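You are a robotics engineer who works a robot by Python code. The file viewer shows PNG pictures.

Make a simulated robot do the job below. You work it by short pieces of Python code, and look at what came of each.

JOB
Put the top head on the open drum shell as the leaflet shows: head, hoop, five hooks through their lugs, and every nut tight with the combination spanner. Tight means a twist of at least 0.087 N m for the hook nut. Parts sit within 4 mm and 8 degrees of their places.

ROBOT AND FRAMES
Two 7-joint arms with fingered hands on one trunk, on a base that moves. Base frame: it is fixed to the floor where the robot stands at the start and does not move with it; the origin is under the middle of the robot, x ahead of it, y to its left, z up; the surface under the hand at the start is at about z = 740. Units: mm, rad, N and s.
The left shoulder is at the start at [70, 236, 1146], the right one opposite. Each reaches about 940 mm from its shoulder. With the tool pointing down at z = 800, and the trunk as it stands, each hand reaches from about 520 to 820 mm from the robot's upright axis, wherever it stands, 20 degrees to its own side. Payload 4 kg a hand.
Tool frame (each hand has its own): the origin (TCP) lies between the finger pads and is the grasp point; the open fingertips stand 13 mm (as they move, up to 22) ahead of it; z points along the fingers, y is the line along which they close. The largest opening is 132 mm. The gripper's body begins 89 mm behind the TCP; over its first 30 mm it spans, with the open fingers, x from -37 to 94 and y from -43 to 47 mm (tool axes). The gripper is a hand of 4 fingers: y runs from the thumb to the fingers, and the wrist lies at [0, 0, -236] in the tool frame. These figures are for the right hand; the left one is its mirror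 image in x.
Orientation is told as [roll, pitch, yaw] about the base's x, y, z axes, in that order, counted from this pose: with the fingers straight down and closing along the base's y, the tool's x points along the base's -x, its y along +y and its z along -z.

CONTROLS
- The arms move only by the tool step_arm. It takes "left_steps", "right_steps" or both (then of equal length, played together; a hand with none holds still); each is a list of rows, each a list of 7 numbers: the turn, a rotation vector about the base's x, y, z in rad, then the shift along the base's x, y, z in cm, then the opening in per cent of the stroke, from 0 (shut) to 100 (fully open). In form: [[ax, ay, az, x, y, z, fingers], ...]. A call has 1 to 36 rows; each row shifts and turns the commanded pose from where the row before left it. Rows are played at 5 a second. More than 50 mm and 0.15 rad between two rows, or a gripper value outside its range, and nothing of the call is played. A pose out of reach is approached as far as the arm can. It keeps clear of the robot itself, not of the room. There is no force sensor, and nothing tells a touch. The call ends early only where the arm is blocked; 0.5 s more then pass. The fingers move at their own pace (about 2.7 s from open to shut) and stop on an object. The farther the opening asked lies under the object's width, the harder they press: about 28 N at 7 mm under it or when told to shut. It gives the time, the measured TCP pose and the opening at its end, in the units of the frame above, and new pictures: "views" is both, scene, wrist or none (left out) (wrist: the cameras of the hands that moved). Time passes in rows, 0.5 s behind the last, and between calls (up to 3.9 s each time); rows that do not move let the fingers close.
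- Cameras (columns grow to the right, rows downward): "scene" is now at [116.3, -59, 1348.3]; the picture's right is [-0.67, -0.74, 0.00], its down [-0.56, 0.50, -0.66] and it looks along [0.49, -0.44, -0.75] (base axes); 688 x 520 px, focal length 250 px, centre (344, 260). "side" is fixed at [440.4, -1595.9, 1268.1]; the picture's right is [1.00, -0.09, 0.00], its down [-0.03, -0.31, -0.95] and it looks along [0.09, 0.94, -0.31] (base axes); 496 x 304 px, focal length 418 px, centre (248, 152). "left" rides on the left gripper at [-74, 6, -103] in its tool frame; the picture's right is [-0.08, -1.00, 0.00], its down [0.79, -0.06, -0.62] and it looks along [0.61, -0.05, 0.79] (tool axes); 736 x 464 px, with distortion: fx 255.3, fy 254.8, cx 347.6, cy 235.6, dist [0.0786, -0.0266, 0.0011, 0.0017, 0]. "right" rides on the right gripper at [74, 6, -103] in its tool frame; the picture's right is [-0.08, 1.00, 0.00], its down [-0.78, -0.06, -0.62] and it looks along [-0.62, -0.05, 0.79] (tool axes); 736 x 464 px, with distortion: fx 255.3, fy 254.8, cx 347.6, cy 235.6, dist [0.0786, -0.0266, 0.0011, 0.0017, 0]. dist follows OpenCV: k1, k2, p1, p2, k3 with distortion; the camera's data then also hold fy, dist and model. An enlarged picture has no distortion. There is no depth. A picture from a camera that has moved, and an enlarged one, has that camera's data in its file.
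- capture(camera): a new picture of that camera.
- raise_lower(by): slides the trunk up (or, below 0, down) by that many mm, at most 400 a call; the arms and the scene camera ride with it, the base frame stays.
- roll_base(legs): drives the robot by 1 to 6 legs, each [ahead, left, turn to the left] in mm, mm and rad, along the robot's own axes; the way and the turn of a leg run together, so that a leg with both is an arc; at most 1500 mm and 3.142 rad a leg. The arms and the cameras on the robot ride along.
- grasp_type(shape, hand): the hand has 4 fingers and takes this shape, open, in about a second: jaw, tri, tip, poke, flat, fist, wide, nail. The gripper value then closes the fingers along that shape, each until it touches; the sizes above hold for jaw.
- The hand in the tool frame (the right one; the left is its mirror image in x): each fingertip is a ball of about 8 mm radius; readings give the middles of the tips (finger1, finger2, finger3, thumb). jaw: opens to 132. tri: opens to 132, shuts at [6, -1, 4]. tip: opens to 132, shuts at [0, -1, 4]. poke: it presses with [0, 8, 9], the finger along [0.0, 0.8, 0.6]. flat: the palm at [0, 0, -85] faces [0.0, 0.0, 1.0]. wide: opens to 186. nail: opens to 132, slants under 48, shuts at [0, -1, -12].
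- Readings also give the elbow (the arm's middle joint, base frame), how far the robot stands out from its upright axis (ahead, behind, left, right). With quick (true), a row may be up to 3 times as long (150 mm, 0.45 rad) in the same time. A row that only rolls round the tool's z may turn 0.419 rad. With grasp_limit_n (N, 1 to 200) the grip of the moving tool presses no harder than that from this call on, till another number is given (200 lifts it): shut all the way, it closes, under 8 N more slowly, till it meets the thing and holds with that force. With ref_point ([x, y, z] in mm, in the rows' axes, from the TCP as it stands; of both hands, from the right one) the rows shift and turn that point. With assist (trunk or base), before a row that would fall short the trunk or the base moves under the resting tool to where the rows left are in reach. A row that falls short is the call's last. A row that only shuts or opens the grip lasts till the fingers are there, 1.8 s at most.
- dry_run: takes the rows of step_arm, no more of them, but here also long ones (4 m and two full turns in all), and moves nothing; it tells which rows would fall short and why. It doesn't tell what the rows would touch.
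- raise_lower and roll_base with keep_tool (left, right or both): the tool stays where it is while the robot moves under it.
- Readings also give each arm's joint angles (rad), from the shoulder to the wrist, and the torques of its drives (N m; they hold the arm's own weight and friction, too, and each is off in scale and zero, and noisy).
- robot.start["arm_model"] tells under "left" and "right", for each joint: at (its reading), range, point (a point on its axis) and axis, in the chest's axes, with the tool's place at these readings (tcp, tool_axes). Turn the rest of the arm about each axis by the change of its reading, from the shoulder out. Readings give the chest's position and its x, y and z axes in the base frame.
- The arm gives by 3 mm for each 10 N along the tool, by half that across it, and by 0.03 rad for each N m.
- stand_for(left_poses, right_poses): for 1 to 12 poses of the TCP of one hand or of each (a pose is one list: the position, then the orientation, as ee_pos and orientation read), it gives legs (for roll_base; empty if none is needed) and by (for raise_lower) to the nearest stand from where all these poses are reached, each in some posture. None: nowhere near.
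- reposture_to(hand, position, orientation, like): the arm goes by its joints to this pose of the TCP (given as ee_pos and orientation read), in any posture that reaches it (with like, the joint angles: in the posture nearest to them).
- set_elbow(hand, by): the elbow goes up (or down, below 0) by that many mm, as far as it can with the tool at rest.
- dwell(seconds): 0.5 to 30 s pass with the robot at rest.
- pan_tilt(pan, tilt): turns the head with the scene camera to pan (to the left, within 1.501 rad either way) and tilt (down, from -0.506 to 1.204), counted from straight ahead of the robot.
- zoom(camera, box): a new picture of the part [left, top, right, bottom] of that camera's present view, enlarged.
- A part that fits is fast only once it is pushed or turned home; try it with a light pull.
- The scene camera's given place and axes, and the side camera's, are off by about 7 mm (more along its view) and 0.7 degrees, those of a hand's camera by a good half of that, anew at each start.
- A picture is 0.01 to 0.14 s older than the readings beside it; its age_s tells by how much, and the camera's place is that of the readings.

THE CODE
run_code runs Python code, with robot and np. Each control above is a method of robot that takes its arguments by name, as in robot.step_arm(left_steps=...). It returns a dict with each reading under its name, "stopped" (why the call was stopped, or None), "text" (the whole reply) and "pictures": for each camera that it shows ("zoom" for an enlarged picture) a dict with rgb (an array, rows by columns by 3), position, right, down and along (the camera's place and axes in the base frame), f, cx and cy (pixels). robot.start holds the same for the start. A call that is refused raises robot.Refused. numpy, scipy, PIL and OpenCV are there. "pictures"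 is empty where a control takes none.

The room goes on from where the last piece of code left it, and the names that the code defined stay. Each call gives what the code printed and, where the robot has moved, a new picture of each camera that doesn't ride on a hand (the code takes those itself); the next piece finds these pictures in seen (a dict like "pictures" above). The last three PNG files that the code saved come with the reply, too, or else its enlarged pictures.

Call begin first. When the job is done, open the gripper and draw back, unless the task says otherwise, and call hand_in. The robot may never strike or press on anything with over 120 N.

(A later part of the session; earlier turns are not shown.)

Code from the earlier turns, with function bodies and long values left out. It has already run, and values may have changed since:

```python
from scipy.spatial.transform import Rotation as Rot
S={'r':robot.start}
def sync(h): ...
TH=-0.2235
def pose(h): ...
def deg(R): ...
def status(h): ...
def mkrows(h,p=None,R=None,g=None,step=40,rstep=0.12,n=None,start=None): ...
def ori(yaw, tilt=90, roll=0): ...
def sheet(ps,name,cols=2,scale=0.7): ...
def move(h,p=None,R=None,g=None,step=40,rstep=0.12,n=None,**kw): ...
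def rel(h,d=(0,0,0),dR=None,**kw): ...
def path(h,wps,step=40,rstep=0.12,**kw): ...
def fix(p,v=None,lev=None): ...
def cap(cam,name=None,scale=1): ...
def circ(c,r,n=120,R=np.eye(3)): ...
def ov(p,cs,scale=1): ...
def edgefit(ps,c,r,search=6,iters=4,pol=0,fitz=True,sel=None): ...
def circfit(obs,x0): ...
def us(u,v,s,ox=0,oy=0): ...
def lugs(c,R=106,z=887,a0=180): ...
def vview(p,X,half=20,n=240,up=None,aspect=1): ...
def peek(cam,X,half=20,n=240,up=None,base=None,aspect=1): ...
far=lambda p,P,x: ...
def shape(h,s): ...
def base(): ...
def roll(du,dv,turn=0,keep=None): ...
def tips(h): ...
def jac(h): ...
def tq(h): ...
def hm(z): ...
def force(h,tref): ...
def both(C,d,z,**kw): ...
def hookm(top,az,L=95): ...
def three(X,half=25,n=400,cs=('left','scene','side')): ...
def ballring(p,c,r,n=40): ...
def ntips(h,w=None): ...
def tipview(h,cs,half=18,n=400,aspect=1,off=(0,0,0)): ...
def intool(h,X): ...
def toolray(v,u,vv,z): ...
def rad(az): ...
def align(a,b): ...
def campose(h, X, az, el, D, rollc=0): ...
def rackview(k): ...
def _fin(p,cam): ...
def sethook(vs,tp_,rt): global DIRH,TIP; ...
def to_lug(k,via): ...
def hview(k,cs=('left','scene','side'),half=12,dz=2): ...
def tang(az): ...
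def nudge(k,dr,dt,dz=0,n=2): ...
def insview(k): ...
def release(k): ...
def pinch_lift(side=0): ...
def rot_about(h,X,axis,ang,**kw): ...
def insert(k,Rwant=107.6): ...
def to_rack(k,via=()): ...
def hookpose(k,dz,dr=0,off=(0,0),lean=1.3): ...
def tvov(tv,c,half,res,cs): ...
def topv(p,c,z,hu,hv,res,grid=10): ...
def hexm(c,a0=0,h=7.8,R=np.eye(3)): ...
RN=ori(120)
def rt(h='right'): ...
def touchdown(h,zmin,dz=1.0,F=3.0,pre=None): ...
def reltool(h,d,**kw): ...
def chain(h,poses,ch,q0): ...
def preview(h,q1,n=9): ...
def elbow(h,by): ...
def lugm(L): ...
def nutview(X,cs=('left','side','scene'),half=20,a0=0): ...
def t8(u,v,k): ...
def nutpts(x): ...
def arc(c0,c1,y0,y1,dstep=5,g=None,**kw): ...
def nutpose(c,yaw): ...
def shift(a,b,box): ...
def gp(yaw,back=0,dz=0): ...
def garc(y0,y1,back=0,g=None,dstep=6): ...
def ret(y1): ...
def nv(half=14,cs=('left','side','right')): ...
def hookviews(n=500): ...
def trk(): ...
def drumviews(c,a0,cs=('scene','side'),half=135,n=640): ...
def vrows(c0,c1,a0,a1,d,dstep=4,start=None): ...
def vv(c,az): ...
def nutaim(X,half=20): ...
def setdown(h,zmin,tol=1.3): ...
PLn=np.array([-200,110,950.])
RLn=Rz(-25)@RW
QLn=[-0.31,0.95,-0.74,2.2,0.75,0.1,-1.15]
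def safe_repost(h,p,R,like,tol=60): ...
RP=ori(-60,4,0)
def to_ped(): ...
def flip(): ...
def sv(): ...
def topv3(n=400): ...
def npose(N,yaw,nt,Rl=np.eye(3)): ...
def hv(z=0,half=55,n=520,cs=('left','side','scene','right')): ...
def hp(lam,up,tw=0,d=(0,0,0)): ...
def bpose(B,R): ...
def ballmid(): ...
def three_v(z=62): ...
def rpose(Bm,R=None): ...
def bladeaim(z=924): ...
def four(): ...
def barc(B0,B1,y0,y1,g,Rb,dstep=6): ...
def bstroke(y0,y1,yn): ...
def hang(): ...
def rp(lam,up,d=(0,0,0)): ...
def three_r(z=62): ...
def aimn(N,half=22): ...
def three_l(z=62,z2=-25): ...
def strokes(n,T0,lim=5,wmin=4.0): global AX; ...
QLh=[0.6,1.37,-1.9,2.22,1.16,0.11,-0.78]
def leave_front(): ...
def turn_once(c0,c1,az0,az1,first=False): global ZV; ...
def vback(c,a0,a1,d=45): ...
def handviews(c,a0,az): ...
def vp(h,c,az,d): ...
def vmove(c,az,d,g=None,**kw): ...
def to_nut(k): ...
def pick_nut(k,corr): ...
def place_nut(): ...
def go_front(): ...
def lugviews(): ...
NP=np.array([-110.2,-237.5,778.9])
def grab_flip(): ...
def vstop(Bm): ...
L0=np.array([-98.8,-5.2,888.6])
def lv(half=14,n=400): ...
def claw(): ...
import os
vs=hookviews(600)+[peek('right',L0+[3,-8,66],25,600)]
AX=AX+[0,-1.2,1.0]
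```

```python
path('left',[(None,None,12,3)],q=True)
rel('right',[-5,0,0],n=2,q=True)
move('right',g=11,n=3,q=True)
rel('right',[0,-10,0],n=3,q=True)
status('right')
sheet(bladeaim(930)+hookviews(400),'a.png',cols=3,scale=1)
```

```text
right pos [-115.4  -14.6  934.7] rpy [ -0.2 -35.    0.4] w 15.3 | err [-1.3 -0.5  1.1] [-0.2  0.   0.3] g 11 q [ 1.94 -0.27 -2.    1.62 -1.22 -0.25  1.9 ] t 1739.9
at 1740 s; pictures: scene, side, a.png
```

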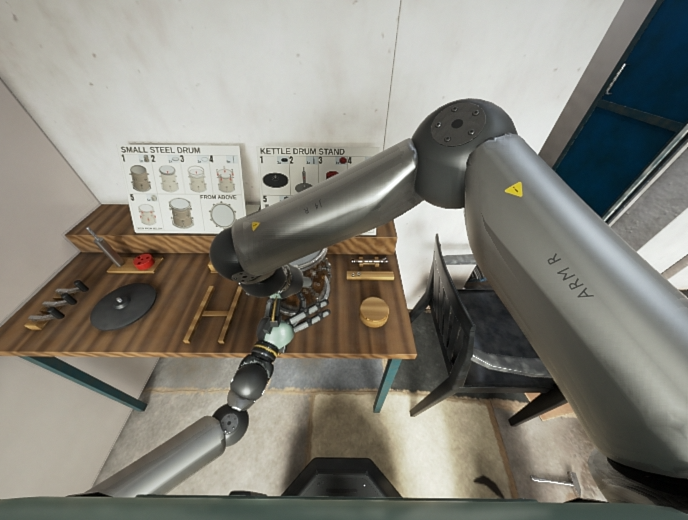

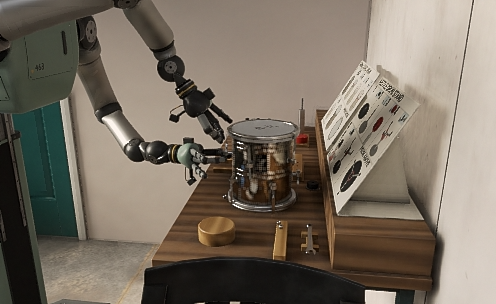

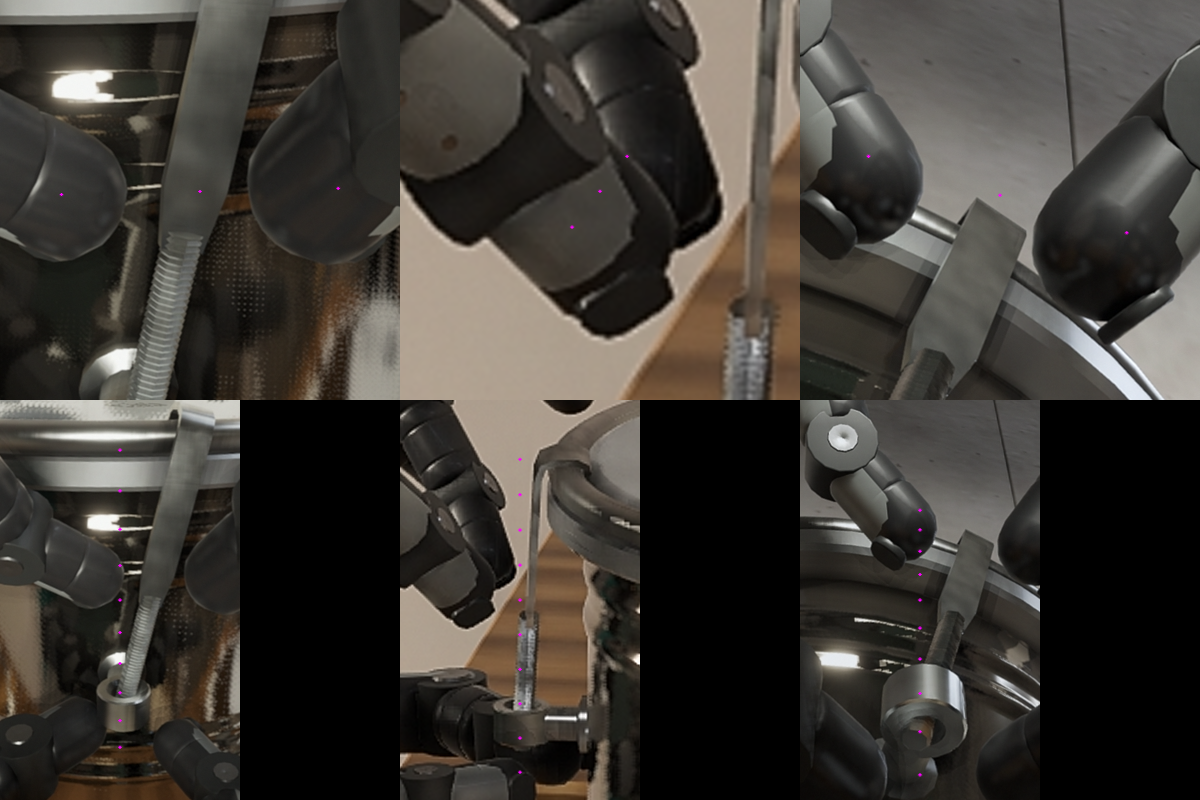

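```python
vs=[peek('side',[-110,-10,770],70,600),peek('scene',[-130,-10,760],110,600),cap('left'),cap('right')]
sheet(vs,'a.png',cols=2,scale=1)
```

```text
at 1740 s; pictures: a.png
```

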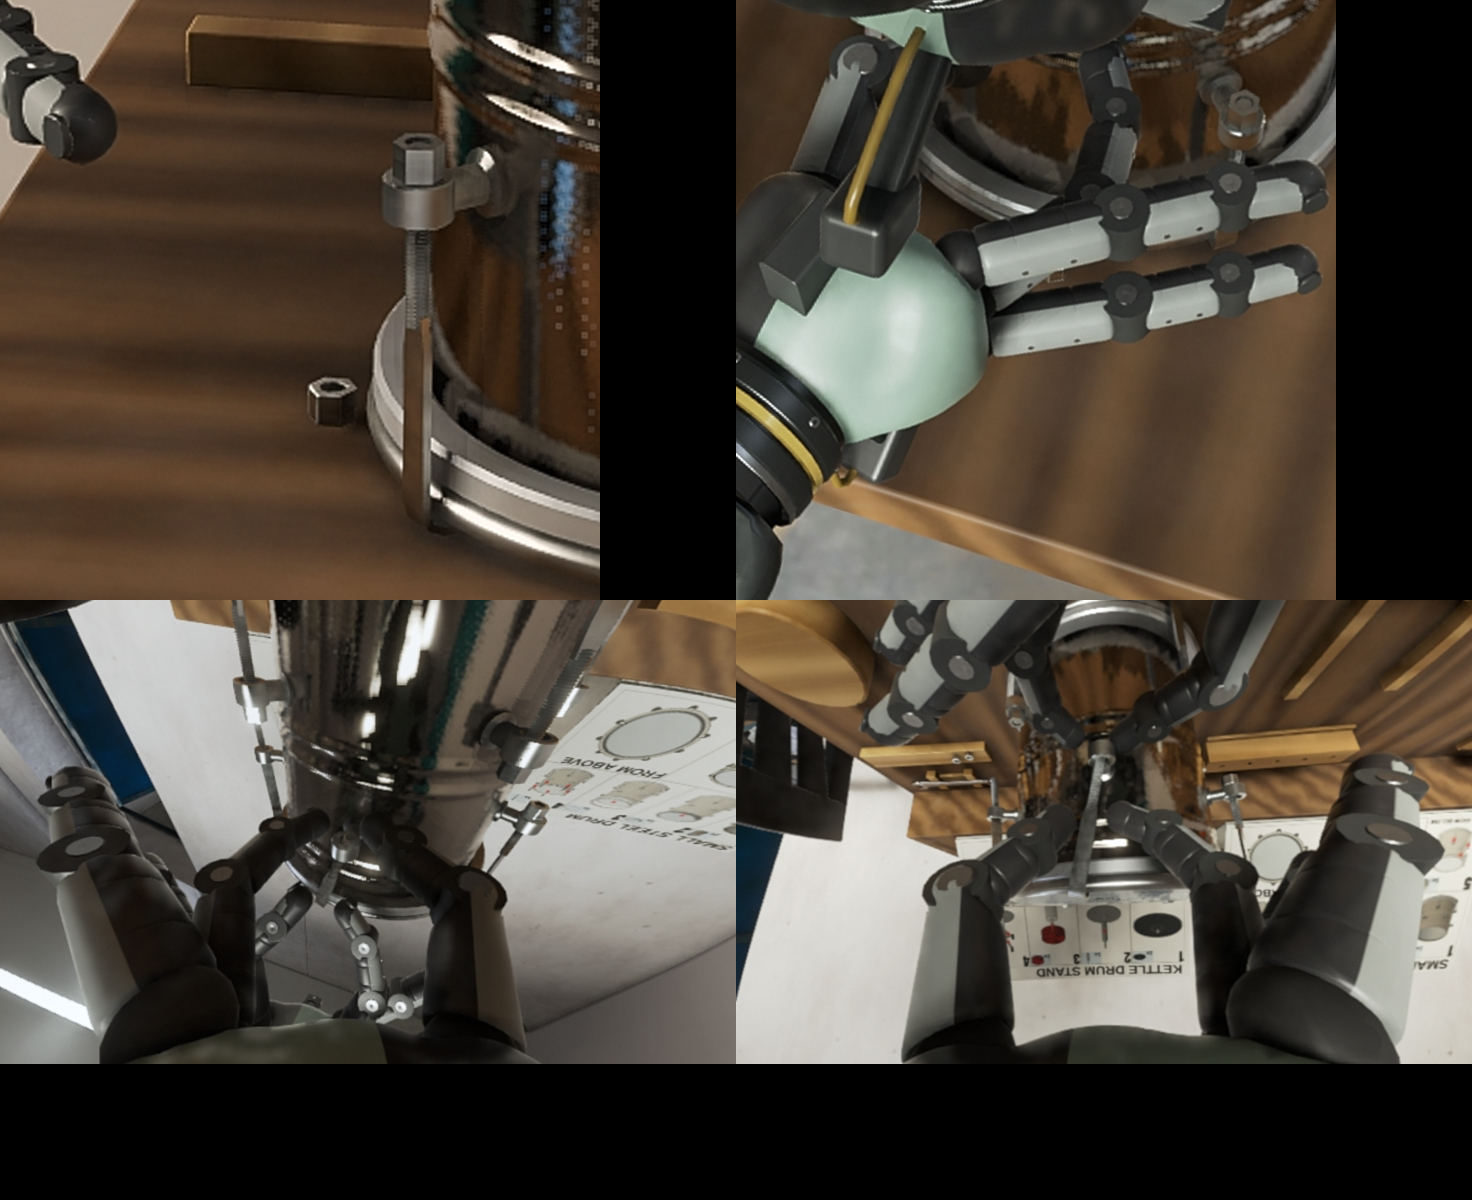

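```python
rel('right',[11,0,0],n=4,q=True)
rel('right',[0,11,0],n=6,q=True)
status('right')
sheet(bladeaim(930)+hookviews(400),'a.png',cols=3,scale=1)
```

```text
right pos [-104.6   -4.3  934.3] rpy [ -0.2 -35.    0.4] w 15.3 | err [-1.5 -1.2  0.7] [-0.2  0.   0.3] g 11 q [ 1.92 -0.3  -2.01  1.55 -1.21 -0.24  1.85] t 1742.6
at 1743 s; pictures: scene, side, a.png
```

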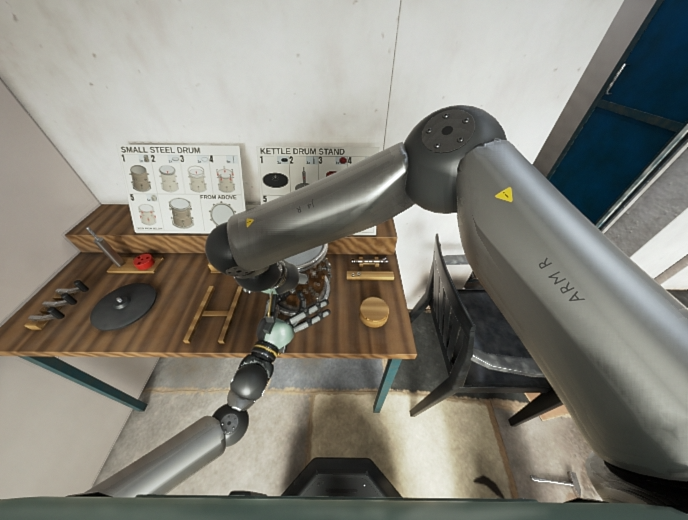

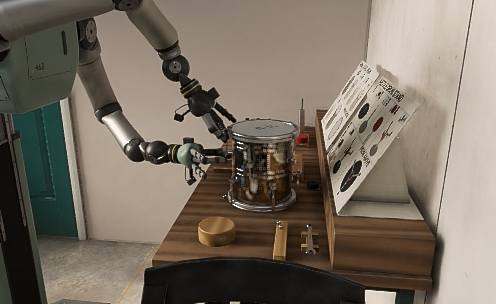

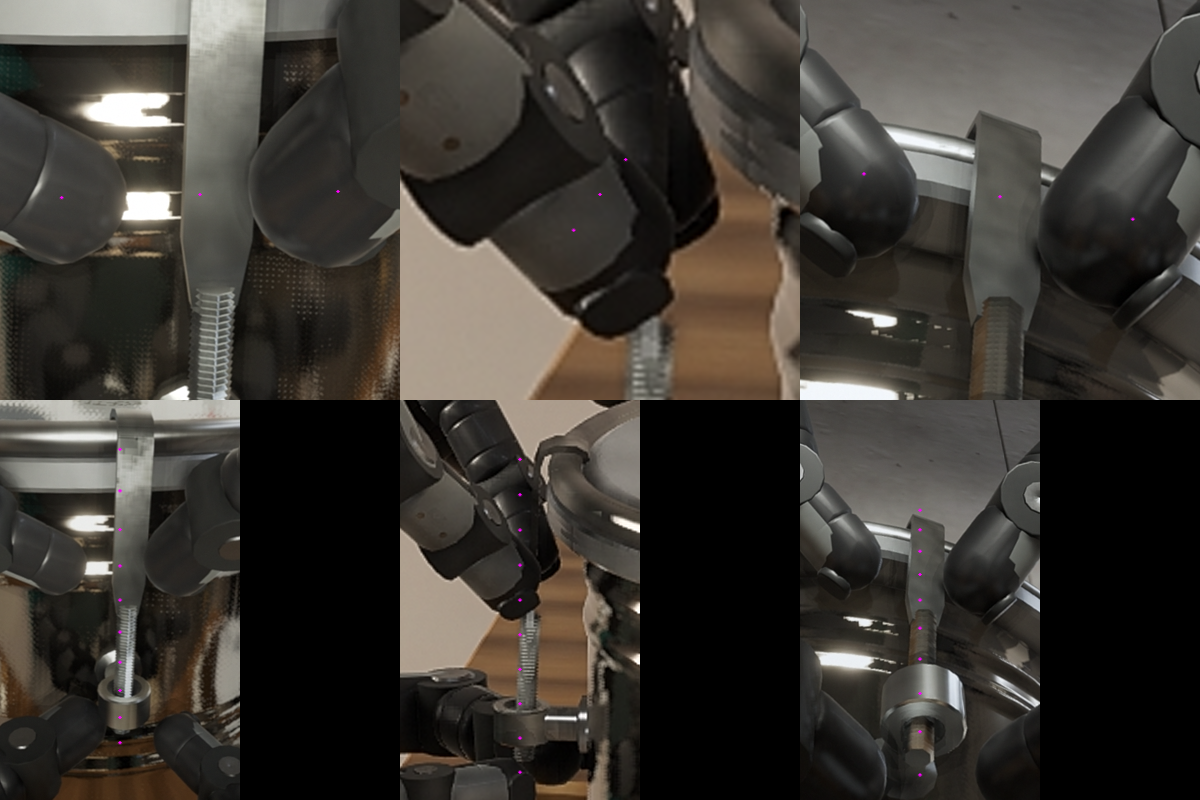

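```python
rel('right',[0,1.3,0],n=2,q=True)
rel('right',[0,-3.5,0],n=2,q=True)
rel('right',[-14,0,3],n=3,q=True)
sheet(hookviews(400),'a.png',cols=3,scale=1)
```

```text
at 1745 s; pictures: scene, side, a.png
```

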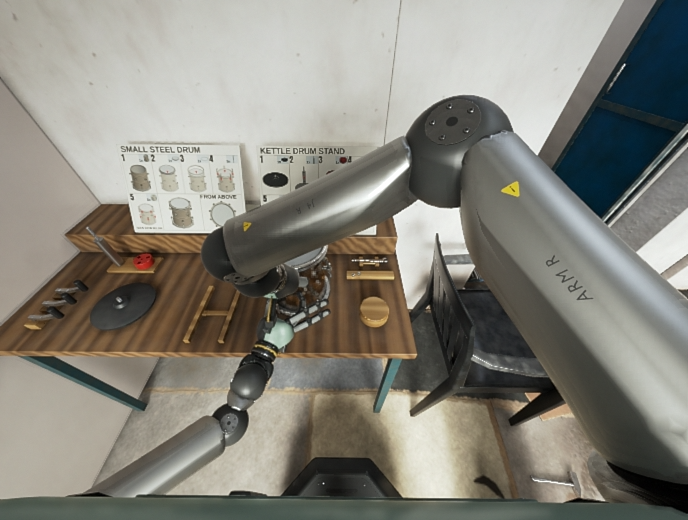

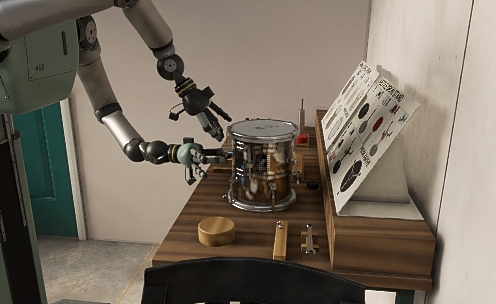

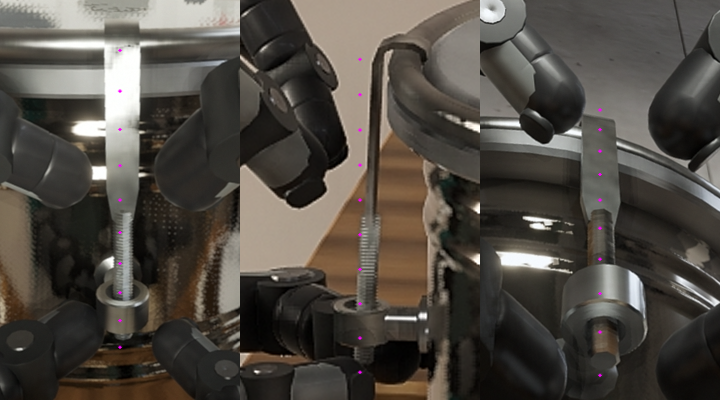

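```python
sync('left'); sync('right')
reltool('left',[0,0,-45],step=15,q=True)
print(PLn,deg(RLn),QLn,QLh, deg(RN), deg(RP), NP)
move('left',PLn,RLn,g=15,step=30,rstep=0.1)
reltool('right',[0,0,-45],step=15)
X=np.array([-104,-5,743.5])
vs=[peek(k,X,30,500) for k in ('side','scene','right')]
sheet([ov(v,[hexm(X,0)]) for v in vs],'a.png',cols=3,scale=1)
```

```text
[-200.  110.  950.] [180.  86. -25.] [-0.31, 0.95, -0.74, 2.2, 0.75, 0.1, -1.15] [0.6, 1.37, -1.9, 2.22, 1.16, 0.11, -0.78] [  0.   0. 120.] [ -0. -86. -60.] [-110.2 -237.5  778.9]
left pos [-198.9  110.8  950.4] rpy [-177.9   85.8  -23.1] w 19.1 | err [1.1 0.8 0.4] [ 0.1 -0.2 -0.2] g 15 q [-0.48  1.29 -0.64  2.24  0.84  0.17 -0.84] t 1747.4
right pos [-144.1   -7.4  974.6] rpy [ -0.1 -35.    0.4] w 15.3 | err [-1.2 -1.   2. ] [0.1 0.  0.1] g 11 q [ 2.02 -0.28 -1.91  1.7  -1.3  -0.19  1.97] t 1748.6
at 1749 s; pictures: scene, side, a.png
```

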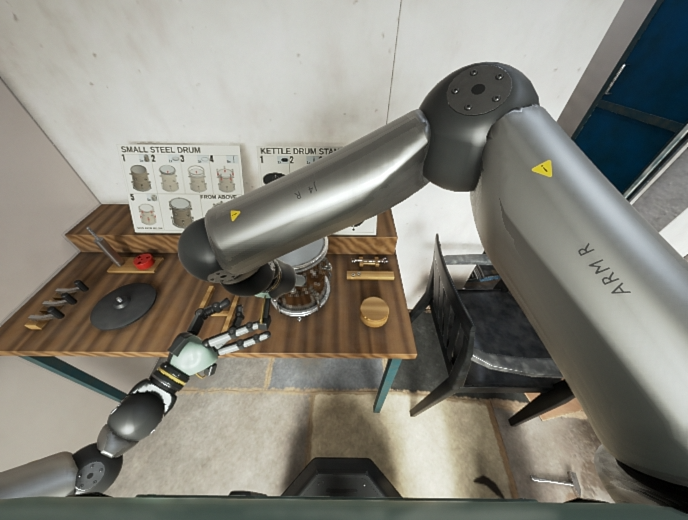

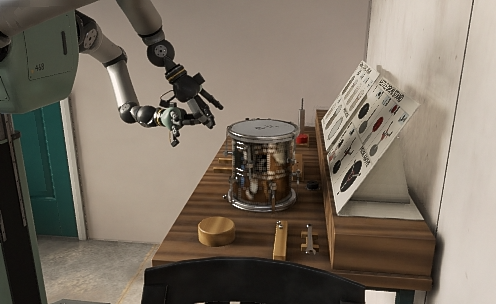

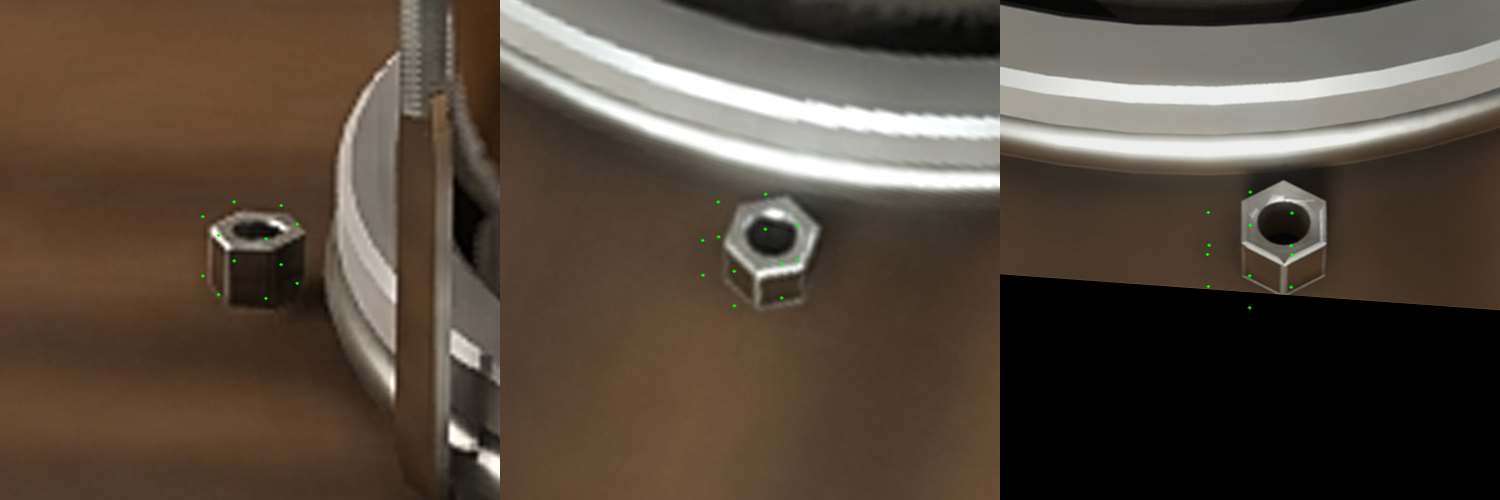

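```python
XN=np.array([-103,-8.7,743.5])
RT=ori(0,68,0)
move('right',[-175,-15,900],RT,step=25,rstep=0.1)
shape('right','nail'); move('right',g=15,n=8,q=True)
print(np.array(S['r']['right_fingertips']).round(1))
p,R=pose('right')
rows,new=mkrows('right',XN+[0,0,-10],RT,None,25,0.1,None)
print(robot.dry_run(right_steps=rows)['text'][:400])
sheet([peek('side',p+[0,0,30],70,600),peek('scene',p+[0,0,20],70,600)],'a.png',cols=2,scale=1)
```

```text
right pos [ -266.2    17.1 -1029.1] rpy [ 172.8    0.5 -170. ] w 15.4 | err [  -91.2    32.1 -1929.1] [  15.7 -157.1   -7.3] g 11 q [ 2.2  -0.22 -1.87  1.54 -1.26  0.26  1.73] t 1750.0
[[ 23.  100.5 -11.1]
 [ -0.2  18.6 -11.9]
 [-23.7  99.2  -9.4]
 [  0.4 -19.1 -12.8]]
every row is in reach
right fingertips at the last pose, as now bent (base frame): [[318.0, -320.0, 1176.0], [321.0, -405.0, 1189.0], [360.0, -330.0, 1192.0], [313.0, -442.0, 1193.0]]
at 1755 s; pictures: scene, side, a.png
```

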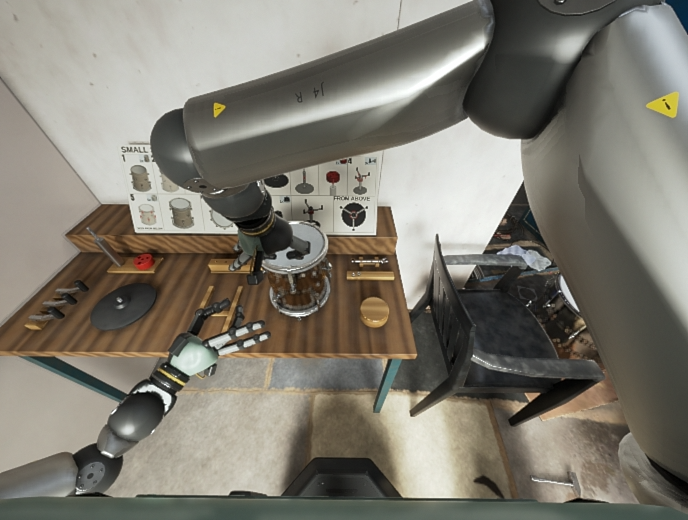

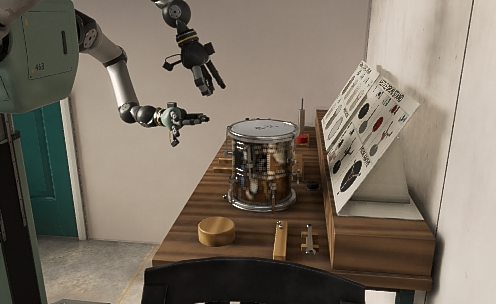

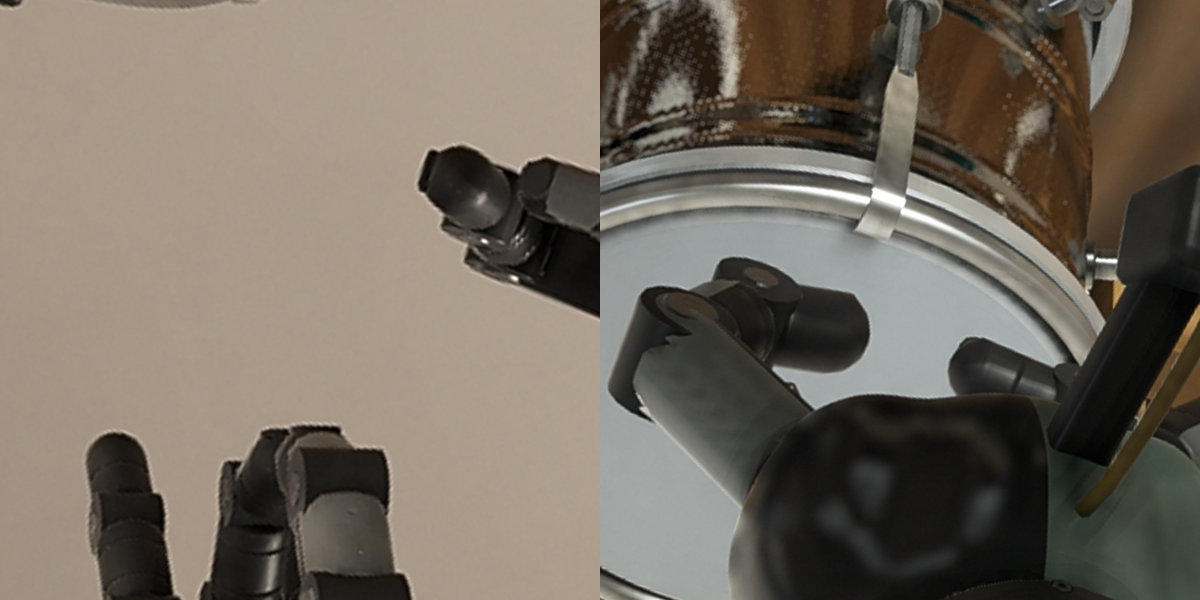

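```python
import linecache
print(TH)
RT=Rot.from_euler('z',TH).as_matrix()
sync('right'); status('right'); status('left'); print(base())
import types
def gnames(co):
    s=set(co.co_names)
    for k in co.co_consts:
        if isinstance(k,types.CodeType): s|=gnames(k)
    return s
used_=set()
for n_,f_ in list(globals().items()):
    if isinstance(f_,types.FunctionType) and f_.__code__.co_filename.startswith('code'): used_|=gnames(f_.__code__)
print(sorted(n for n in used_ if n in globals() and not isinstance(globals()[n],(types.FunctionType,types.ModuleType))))
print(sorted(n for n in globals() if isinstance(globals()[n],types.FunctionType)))
```

```text
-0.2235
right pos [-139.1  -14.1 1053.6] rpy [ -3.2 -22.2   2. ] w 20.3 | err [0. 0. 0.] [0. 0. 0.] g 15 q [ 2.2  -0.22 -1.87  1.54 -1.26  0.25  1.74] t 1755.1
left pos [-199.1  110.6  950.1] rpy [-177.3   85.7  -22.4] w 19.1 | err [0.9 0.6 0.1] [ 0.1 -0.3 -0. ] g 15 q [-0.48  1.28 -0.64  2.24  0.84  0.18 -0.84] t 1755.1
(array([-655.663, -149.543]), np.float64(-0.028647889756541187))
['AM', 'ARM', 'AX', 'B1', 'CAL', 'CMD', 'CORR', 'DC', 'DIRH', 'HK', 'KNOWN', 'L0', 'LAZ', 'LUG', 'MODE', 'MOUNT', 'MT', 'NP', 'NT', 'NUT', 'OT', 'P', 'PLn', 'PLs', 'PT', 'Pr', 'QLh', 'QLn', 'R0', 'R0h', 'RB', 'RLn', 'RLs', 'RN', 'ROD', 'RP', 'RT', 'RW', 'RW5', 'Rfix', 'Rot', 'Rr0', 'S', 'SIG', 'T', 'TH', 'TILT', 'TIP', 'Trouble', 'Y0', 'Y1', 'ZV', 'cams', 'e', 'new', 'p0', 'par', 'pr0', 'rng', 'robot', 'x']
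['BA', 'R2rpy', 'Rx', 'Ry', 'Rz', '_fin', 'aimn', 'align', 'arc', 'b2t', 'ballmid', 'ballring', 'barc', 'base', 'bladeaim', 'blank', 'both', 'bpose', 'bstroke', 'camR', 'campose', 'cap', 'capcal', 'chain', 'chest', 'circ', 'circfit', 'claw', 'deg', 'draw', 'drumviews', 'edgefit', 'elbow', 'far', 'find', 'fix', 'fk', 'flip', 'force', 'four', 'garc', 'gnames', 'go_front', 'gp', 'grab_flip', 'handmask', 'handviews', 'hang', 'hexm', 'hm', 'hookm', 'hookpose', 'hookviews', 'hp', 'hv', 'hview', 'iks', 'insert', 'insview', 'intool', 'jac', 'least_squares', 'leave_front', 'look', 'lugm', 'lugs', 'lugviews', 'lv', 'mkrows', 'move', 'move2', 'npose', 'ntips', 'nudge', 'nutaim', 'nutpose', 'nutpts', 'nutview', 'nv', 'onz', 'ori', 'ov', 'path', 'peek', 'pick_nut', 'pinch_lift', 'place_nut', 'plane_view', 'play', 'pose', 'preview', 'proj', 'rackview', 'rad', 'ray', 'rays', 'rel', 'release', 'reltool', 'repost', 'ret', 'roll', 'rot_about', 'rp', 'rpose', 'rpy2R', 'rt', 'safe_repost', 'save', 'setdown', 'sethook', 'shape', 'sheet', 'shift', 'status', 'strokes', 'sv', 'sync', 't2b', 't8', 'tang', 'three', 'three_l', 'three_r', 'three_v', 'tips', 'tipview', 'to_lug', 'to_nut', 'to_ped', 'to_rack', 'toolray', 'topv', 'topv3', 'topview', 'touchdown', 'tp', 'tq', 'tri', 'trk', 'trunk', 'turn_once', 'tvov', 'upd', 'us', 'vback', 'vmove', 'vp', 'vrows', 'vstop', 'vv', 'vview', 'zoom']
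at 1755 s; pictures: none, as the robot has not moved
```

```python
R64=ori(0,64,0)
move('right',[-175,-20,1000],R64,step=25,rstep=0.1,q=True)
shape('right','tip'); move('right',g=13,n=8,q=True,grasp_limit_n=4)
move('left',[-220,170,950],step=30,q=True)
path('right',[([-175,-12,860],R64,13),(*rpose([-135,-8.7,790],R64),13),(*rpose([-110,-8.7,762],R64),13)],step=20)
def tipsview(X,h='right',half=24,cs=('right','side','scene')):
    T_=ntips(h); return [ov(v,[hexm(X,0),ballring(v,T_[0],8,24),ballring(v,T_[1],9.3,24),T_]) for v in [peek(k,X+[0,0,7],half,500) for k in cs]]
sheet(tipsview(XN),'a.png',cols=3,scale=1)
```

```text
right pos [-113.1   -6.6  763.9] rpy [ -0.2 -26.3  -0.1] w 18.7 | err [-1.2  1.1 -2.1] [-0.2 -0.3 -0.2] g 13 q [ 1.46 -0.27 -2.03  1.25 -1.13 -0.43  1.56] t 1765.3
at 1765 s; pictures: scene, side, a.png
```

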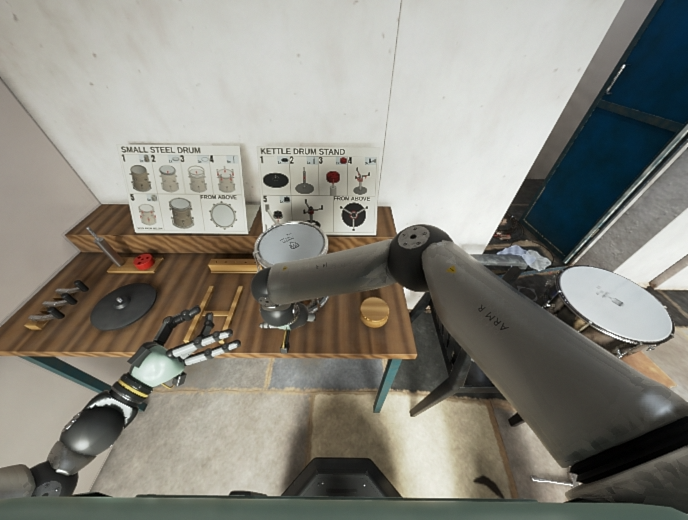

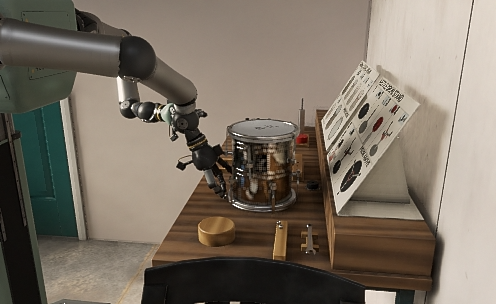

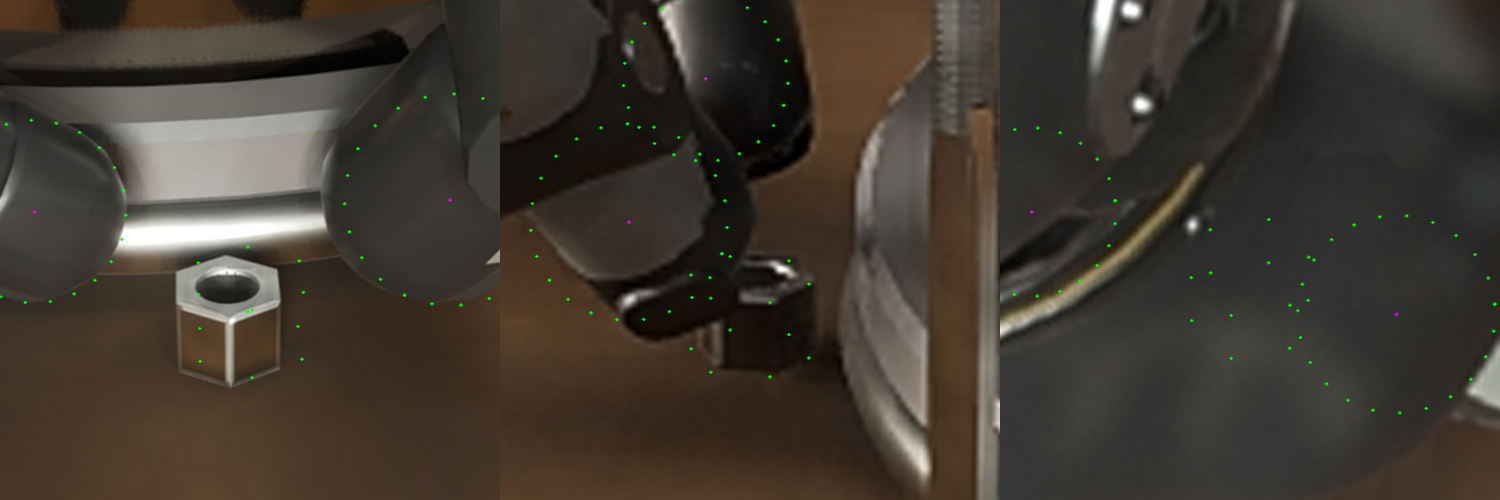

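```python
rel('right',[4,0,-7],n=3,q=True)
setdown('right',754)
status('right')
sheet(tipsview(XN,cs=('right','side')),'a.png',cols=3,scale=1)
```

```text
z 758.0 758.0 f 2.8 | z 757.0 756.6 f 2.9 | z 756.0 754.4 f 3.4 | z 755.0 754.2 f 5.4 | 
right pos [-108.7   -7.5  754.2] rpy [ -0.2 -26.4  -0.1] w 18.3 | err [-0.8  0.2 -0.8] [-0.2 -0.4 -0.2] g 13 q [ 1.41 -0.26 -1.99  1.21 -1.13 -0.48  1.5 ] t 1768.4
at 1768 s; pictures: scene, side, a.png
```

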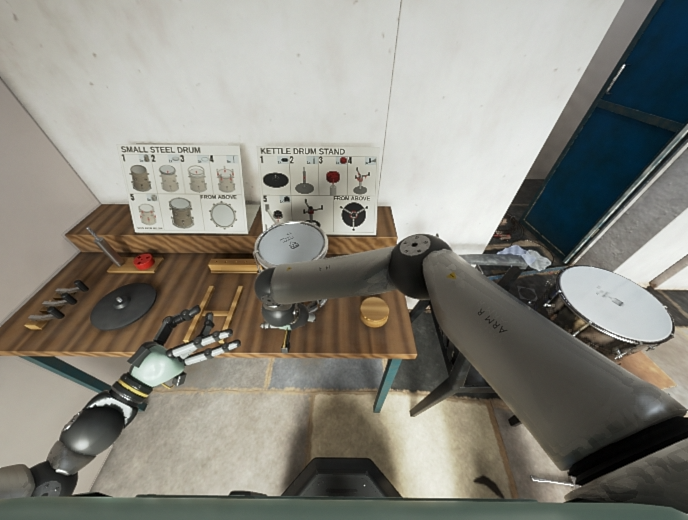

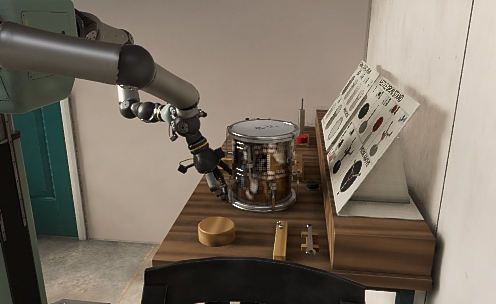

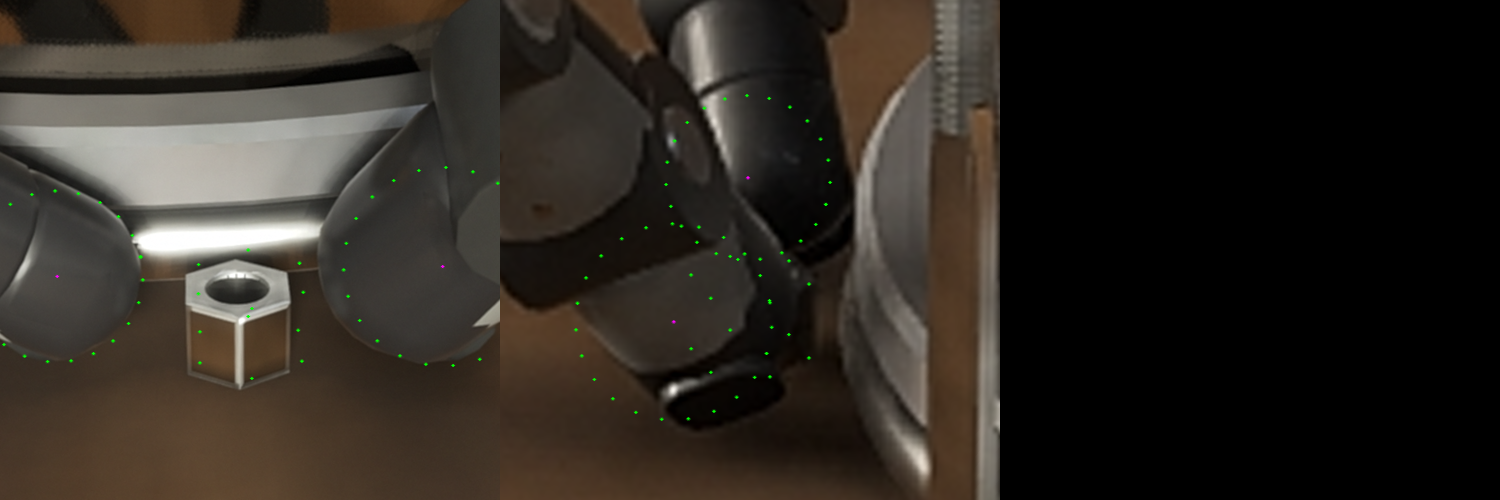

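```python
setdown('right',753)
rel('right',[0,-0.7,0],n=1,q=True)
move('right',g=0,n=4,grasp_limit_n=3,q=True); move('right',g=0,n=3)
sheet(tipsview(XN,cs=('right','side')),'a.png',cols=2,scale=1)
```

```text
z 754.0 754.4 f 2.3 | 
right pos [-108.2   -9.7  755.7] rpy [ -0.5 -26.4  -0.1] w 3.5 | err [-0.3 -1.3  1.7] [-0.4 -0.4 -0.3] g 0 q [ 1.41 -0.26 -1.99  1.21 -1.13 -0.48  1.5 ] t 1772.0
at 1772 s; pictures: scene, side, a.png
```

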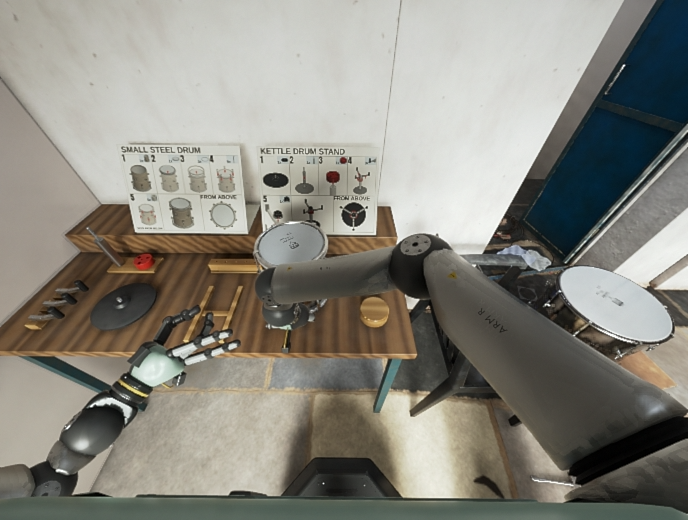

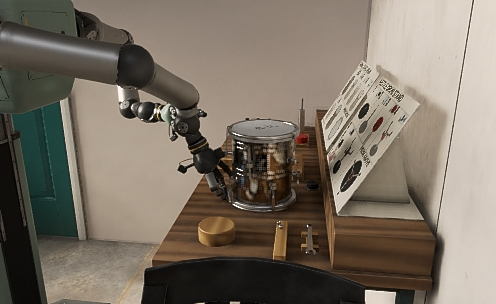

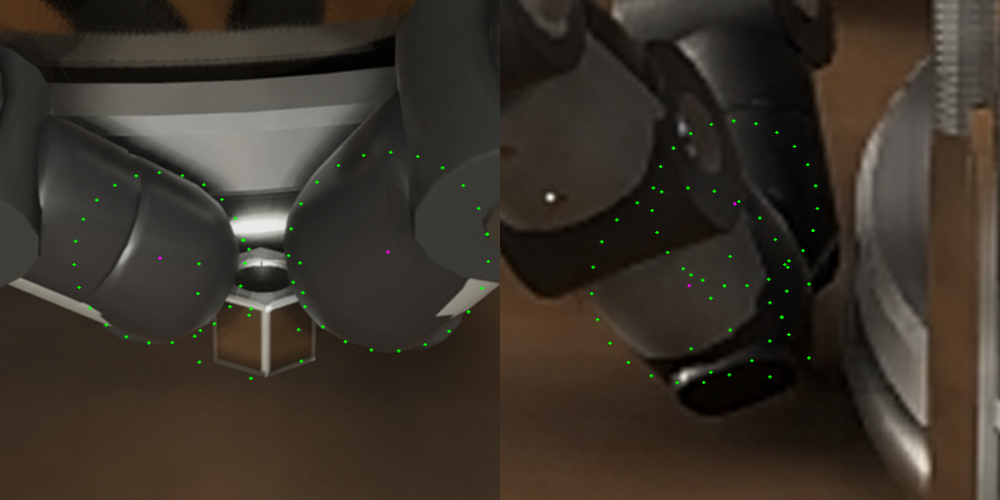

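```python
rel('right',[-10,0,0.3],n=5)
a=tipsview(XN+[-10,0,0],cs=('right','side'))
if S['r']['right_grip_width']>1.5:
    rel('right',[-48,-12,0],n=16)
sheet(a+tipsview(XN+[-58,-12,0],cs=('right','side'),half=30),'a.png',cols=2,scale=1)
```

```text
right pos [-117.2   -9.   756.6] rpy [ -0.1 -26.4  -0.3] w 2.8 | err [ 0.7 -0.6  2.3] [-0.1 -0.4 -0.3] g 0 q [ 1.4  -0.25 -1.98  1.25 -1.15 -0.5   1.52] t 1773.3
right pos [-166.2  -22.8  754.7] rpy [ -0.1 -26.2  -0.2] w 2.4 | err [-0.3 -2.4  0.4] [-0.1 -0.2 -0.2] g 0 q [ 1.39 -0.22 -1.97  1.43 -1.24 -0.59  1.68] t 1777.0
at 1777 s; pictures: scene, side, a.png
```

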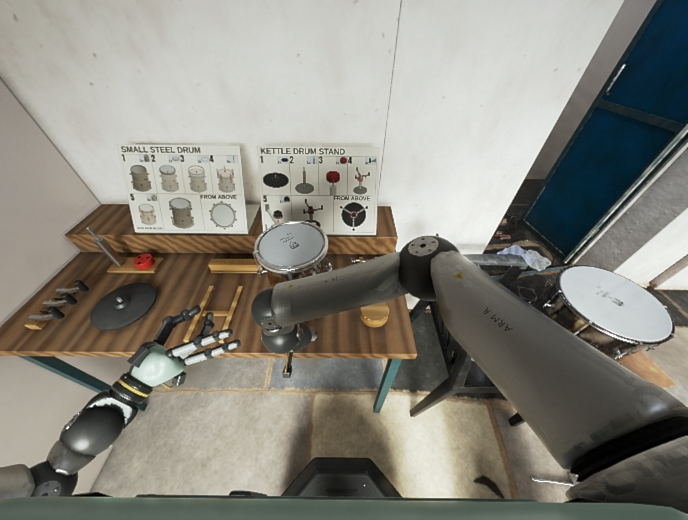

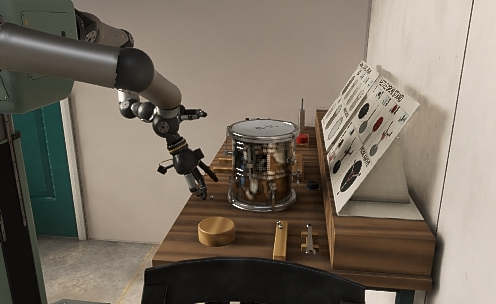

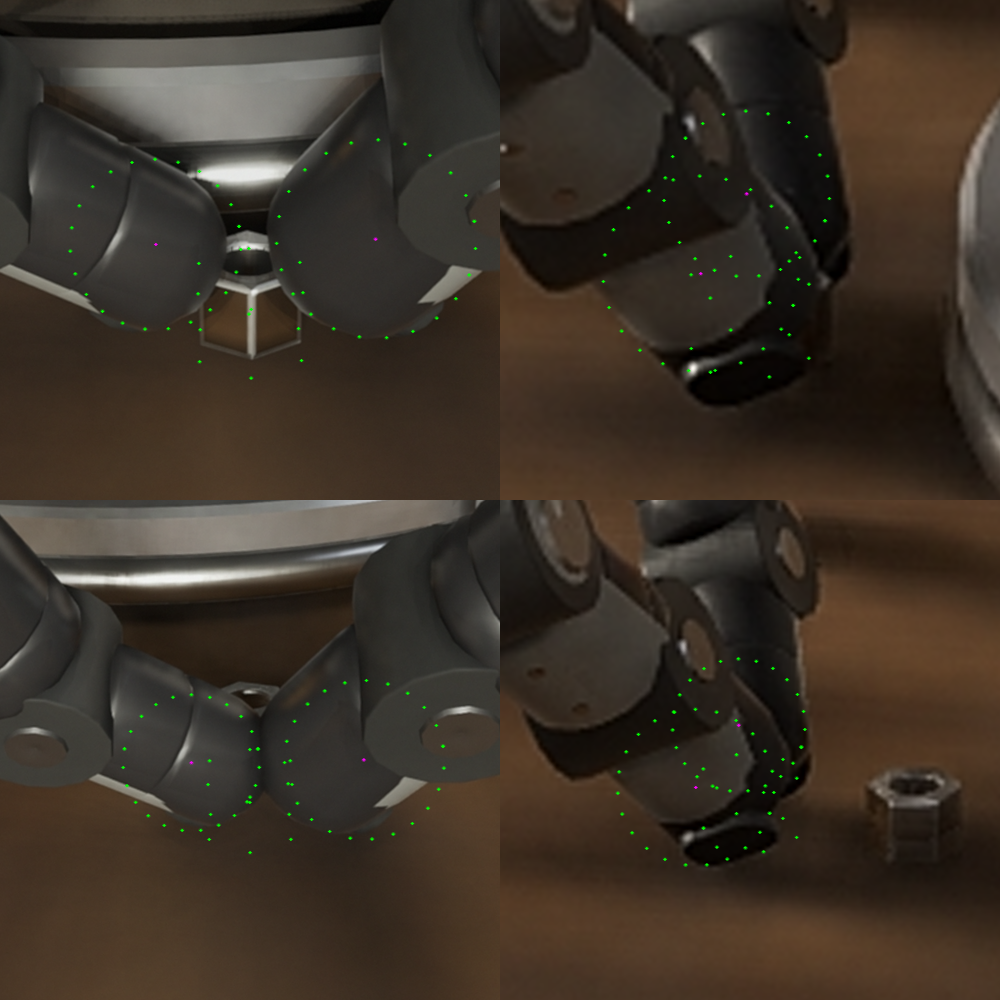

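```python
rel('right',[0,0,14],n=2,q=True); move('right',g=13,n=4,q=True)
XN=np.array([-141,-18,743.5])
move('right',rpose(XN+[-3,0,18],R64)[0],step=15)
sheet(tipsview(XN,cs=('right','side')),'a.png',cols=2,scale=1)
```

```text
right pos [-147.8  -18.8  764.6] rpy [ -0.2 -26.3  -0.2] w 16.7 | err [-1.9 -1.8 -0.9] [-0.2 -0.3 -0.3] g 13 q [ 1.42 -0.22 -1.97  1.39 -1.22 -0.54  1.64] t 1780.5
at 1781 s; pictures: scene, side, a.png
```

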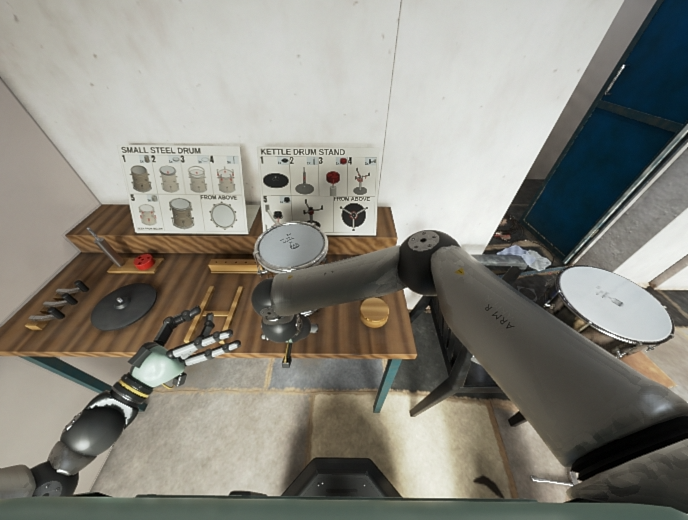

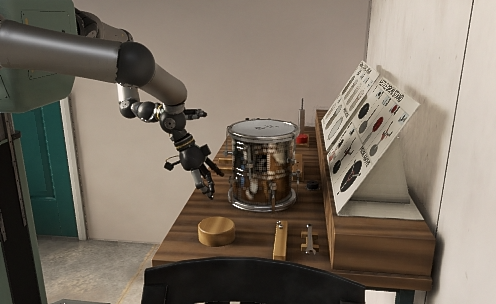

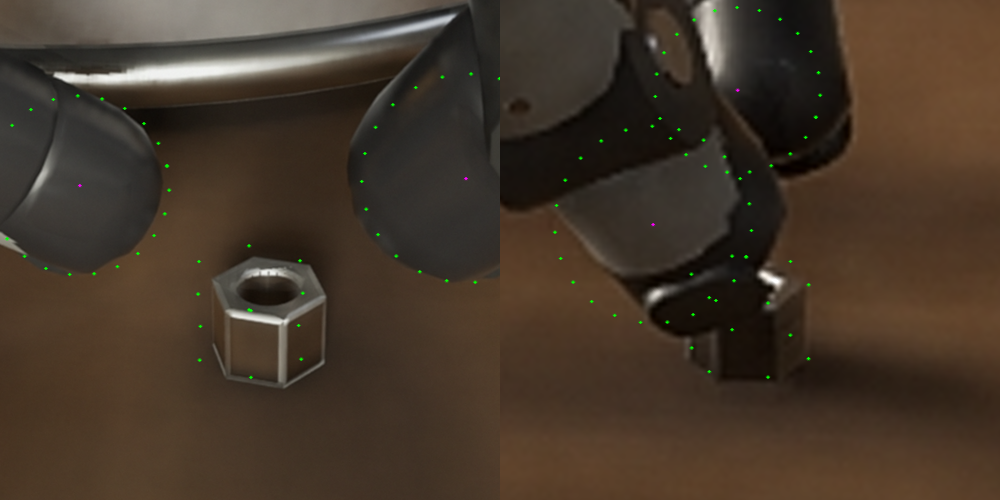

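```python
rel('right',[3,-1.4,-9],n=3,q=True)
setdown('right',753)
move('right',g=0,n=4,grasp_limit_n=3,q=True); move('right',g=0,n=3)
rel('right',[-25,0,0],n=8)
move('right',g=13,n=4,q=True); rel('right',[0,0,25],n=3,q=True)
XN=np.array([-165,-20,743.5])
sheet(tipsview(XN,cs=('right','side'),half=30),'a.png',cols=2,scale=1)
```

```text
z 755.5 754.6 f -0.4 | z 754.5 754.4 f 7.0 | z 753.5 754.7 f 5.3 | 
right pos [-142.6  -21.4  755.2] rpy [ -0.4 -26.4  -0.2] w 5.1 | err [ 0.3 -3.   1.7] [-0.4 -0.4 -0.4] g 0 q [ 1.4  -0.22 -1.98  1.36 -1.19 -0.55  1.61] t 1785.6
right pos [-166.7  -19.1  756.2] rpy [ -0.2 -26.5  -0.2] w 4.5 | err [ 1.2 -0.7  2.7] [-0.2 -0.5 -0.3] g 0 q [ 1.39 -0.23 -1.98  1.42 -1.24 -0.58  1.68] t 1787.7
at 1791 s; pictures: scene, side, a.png
```

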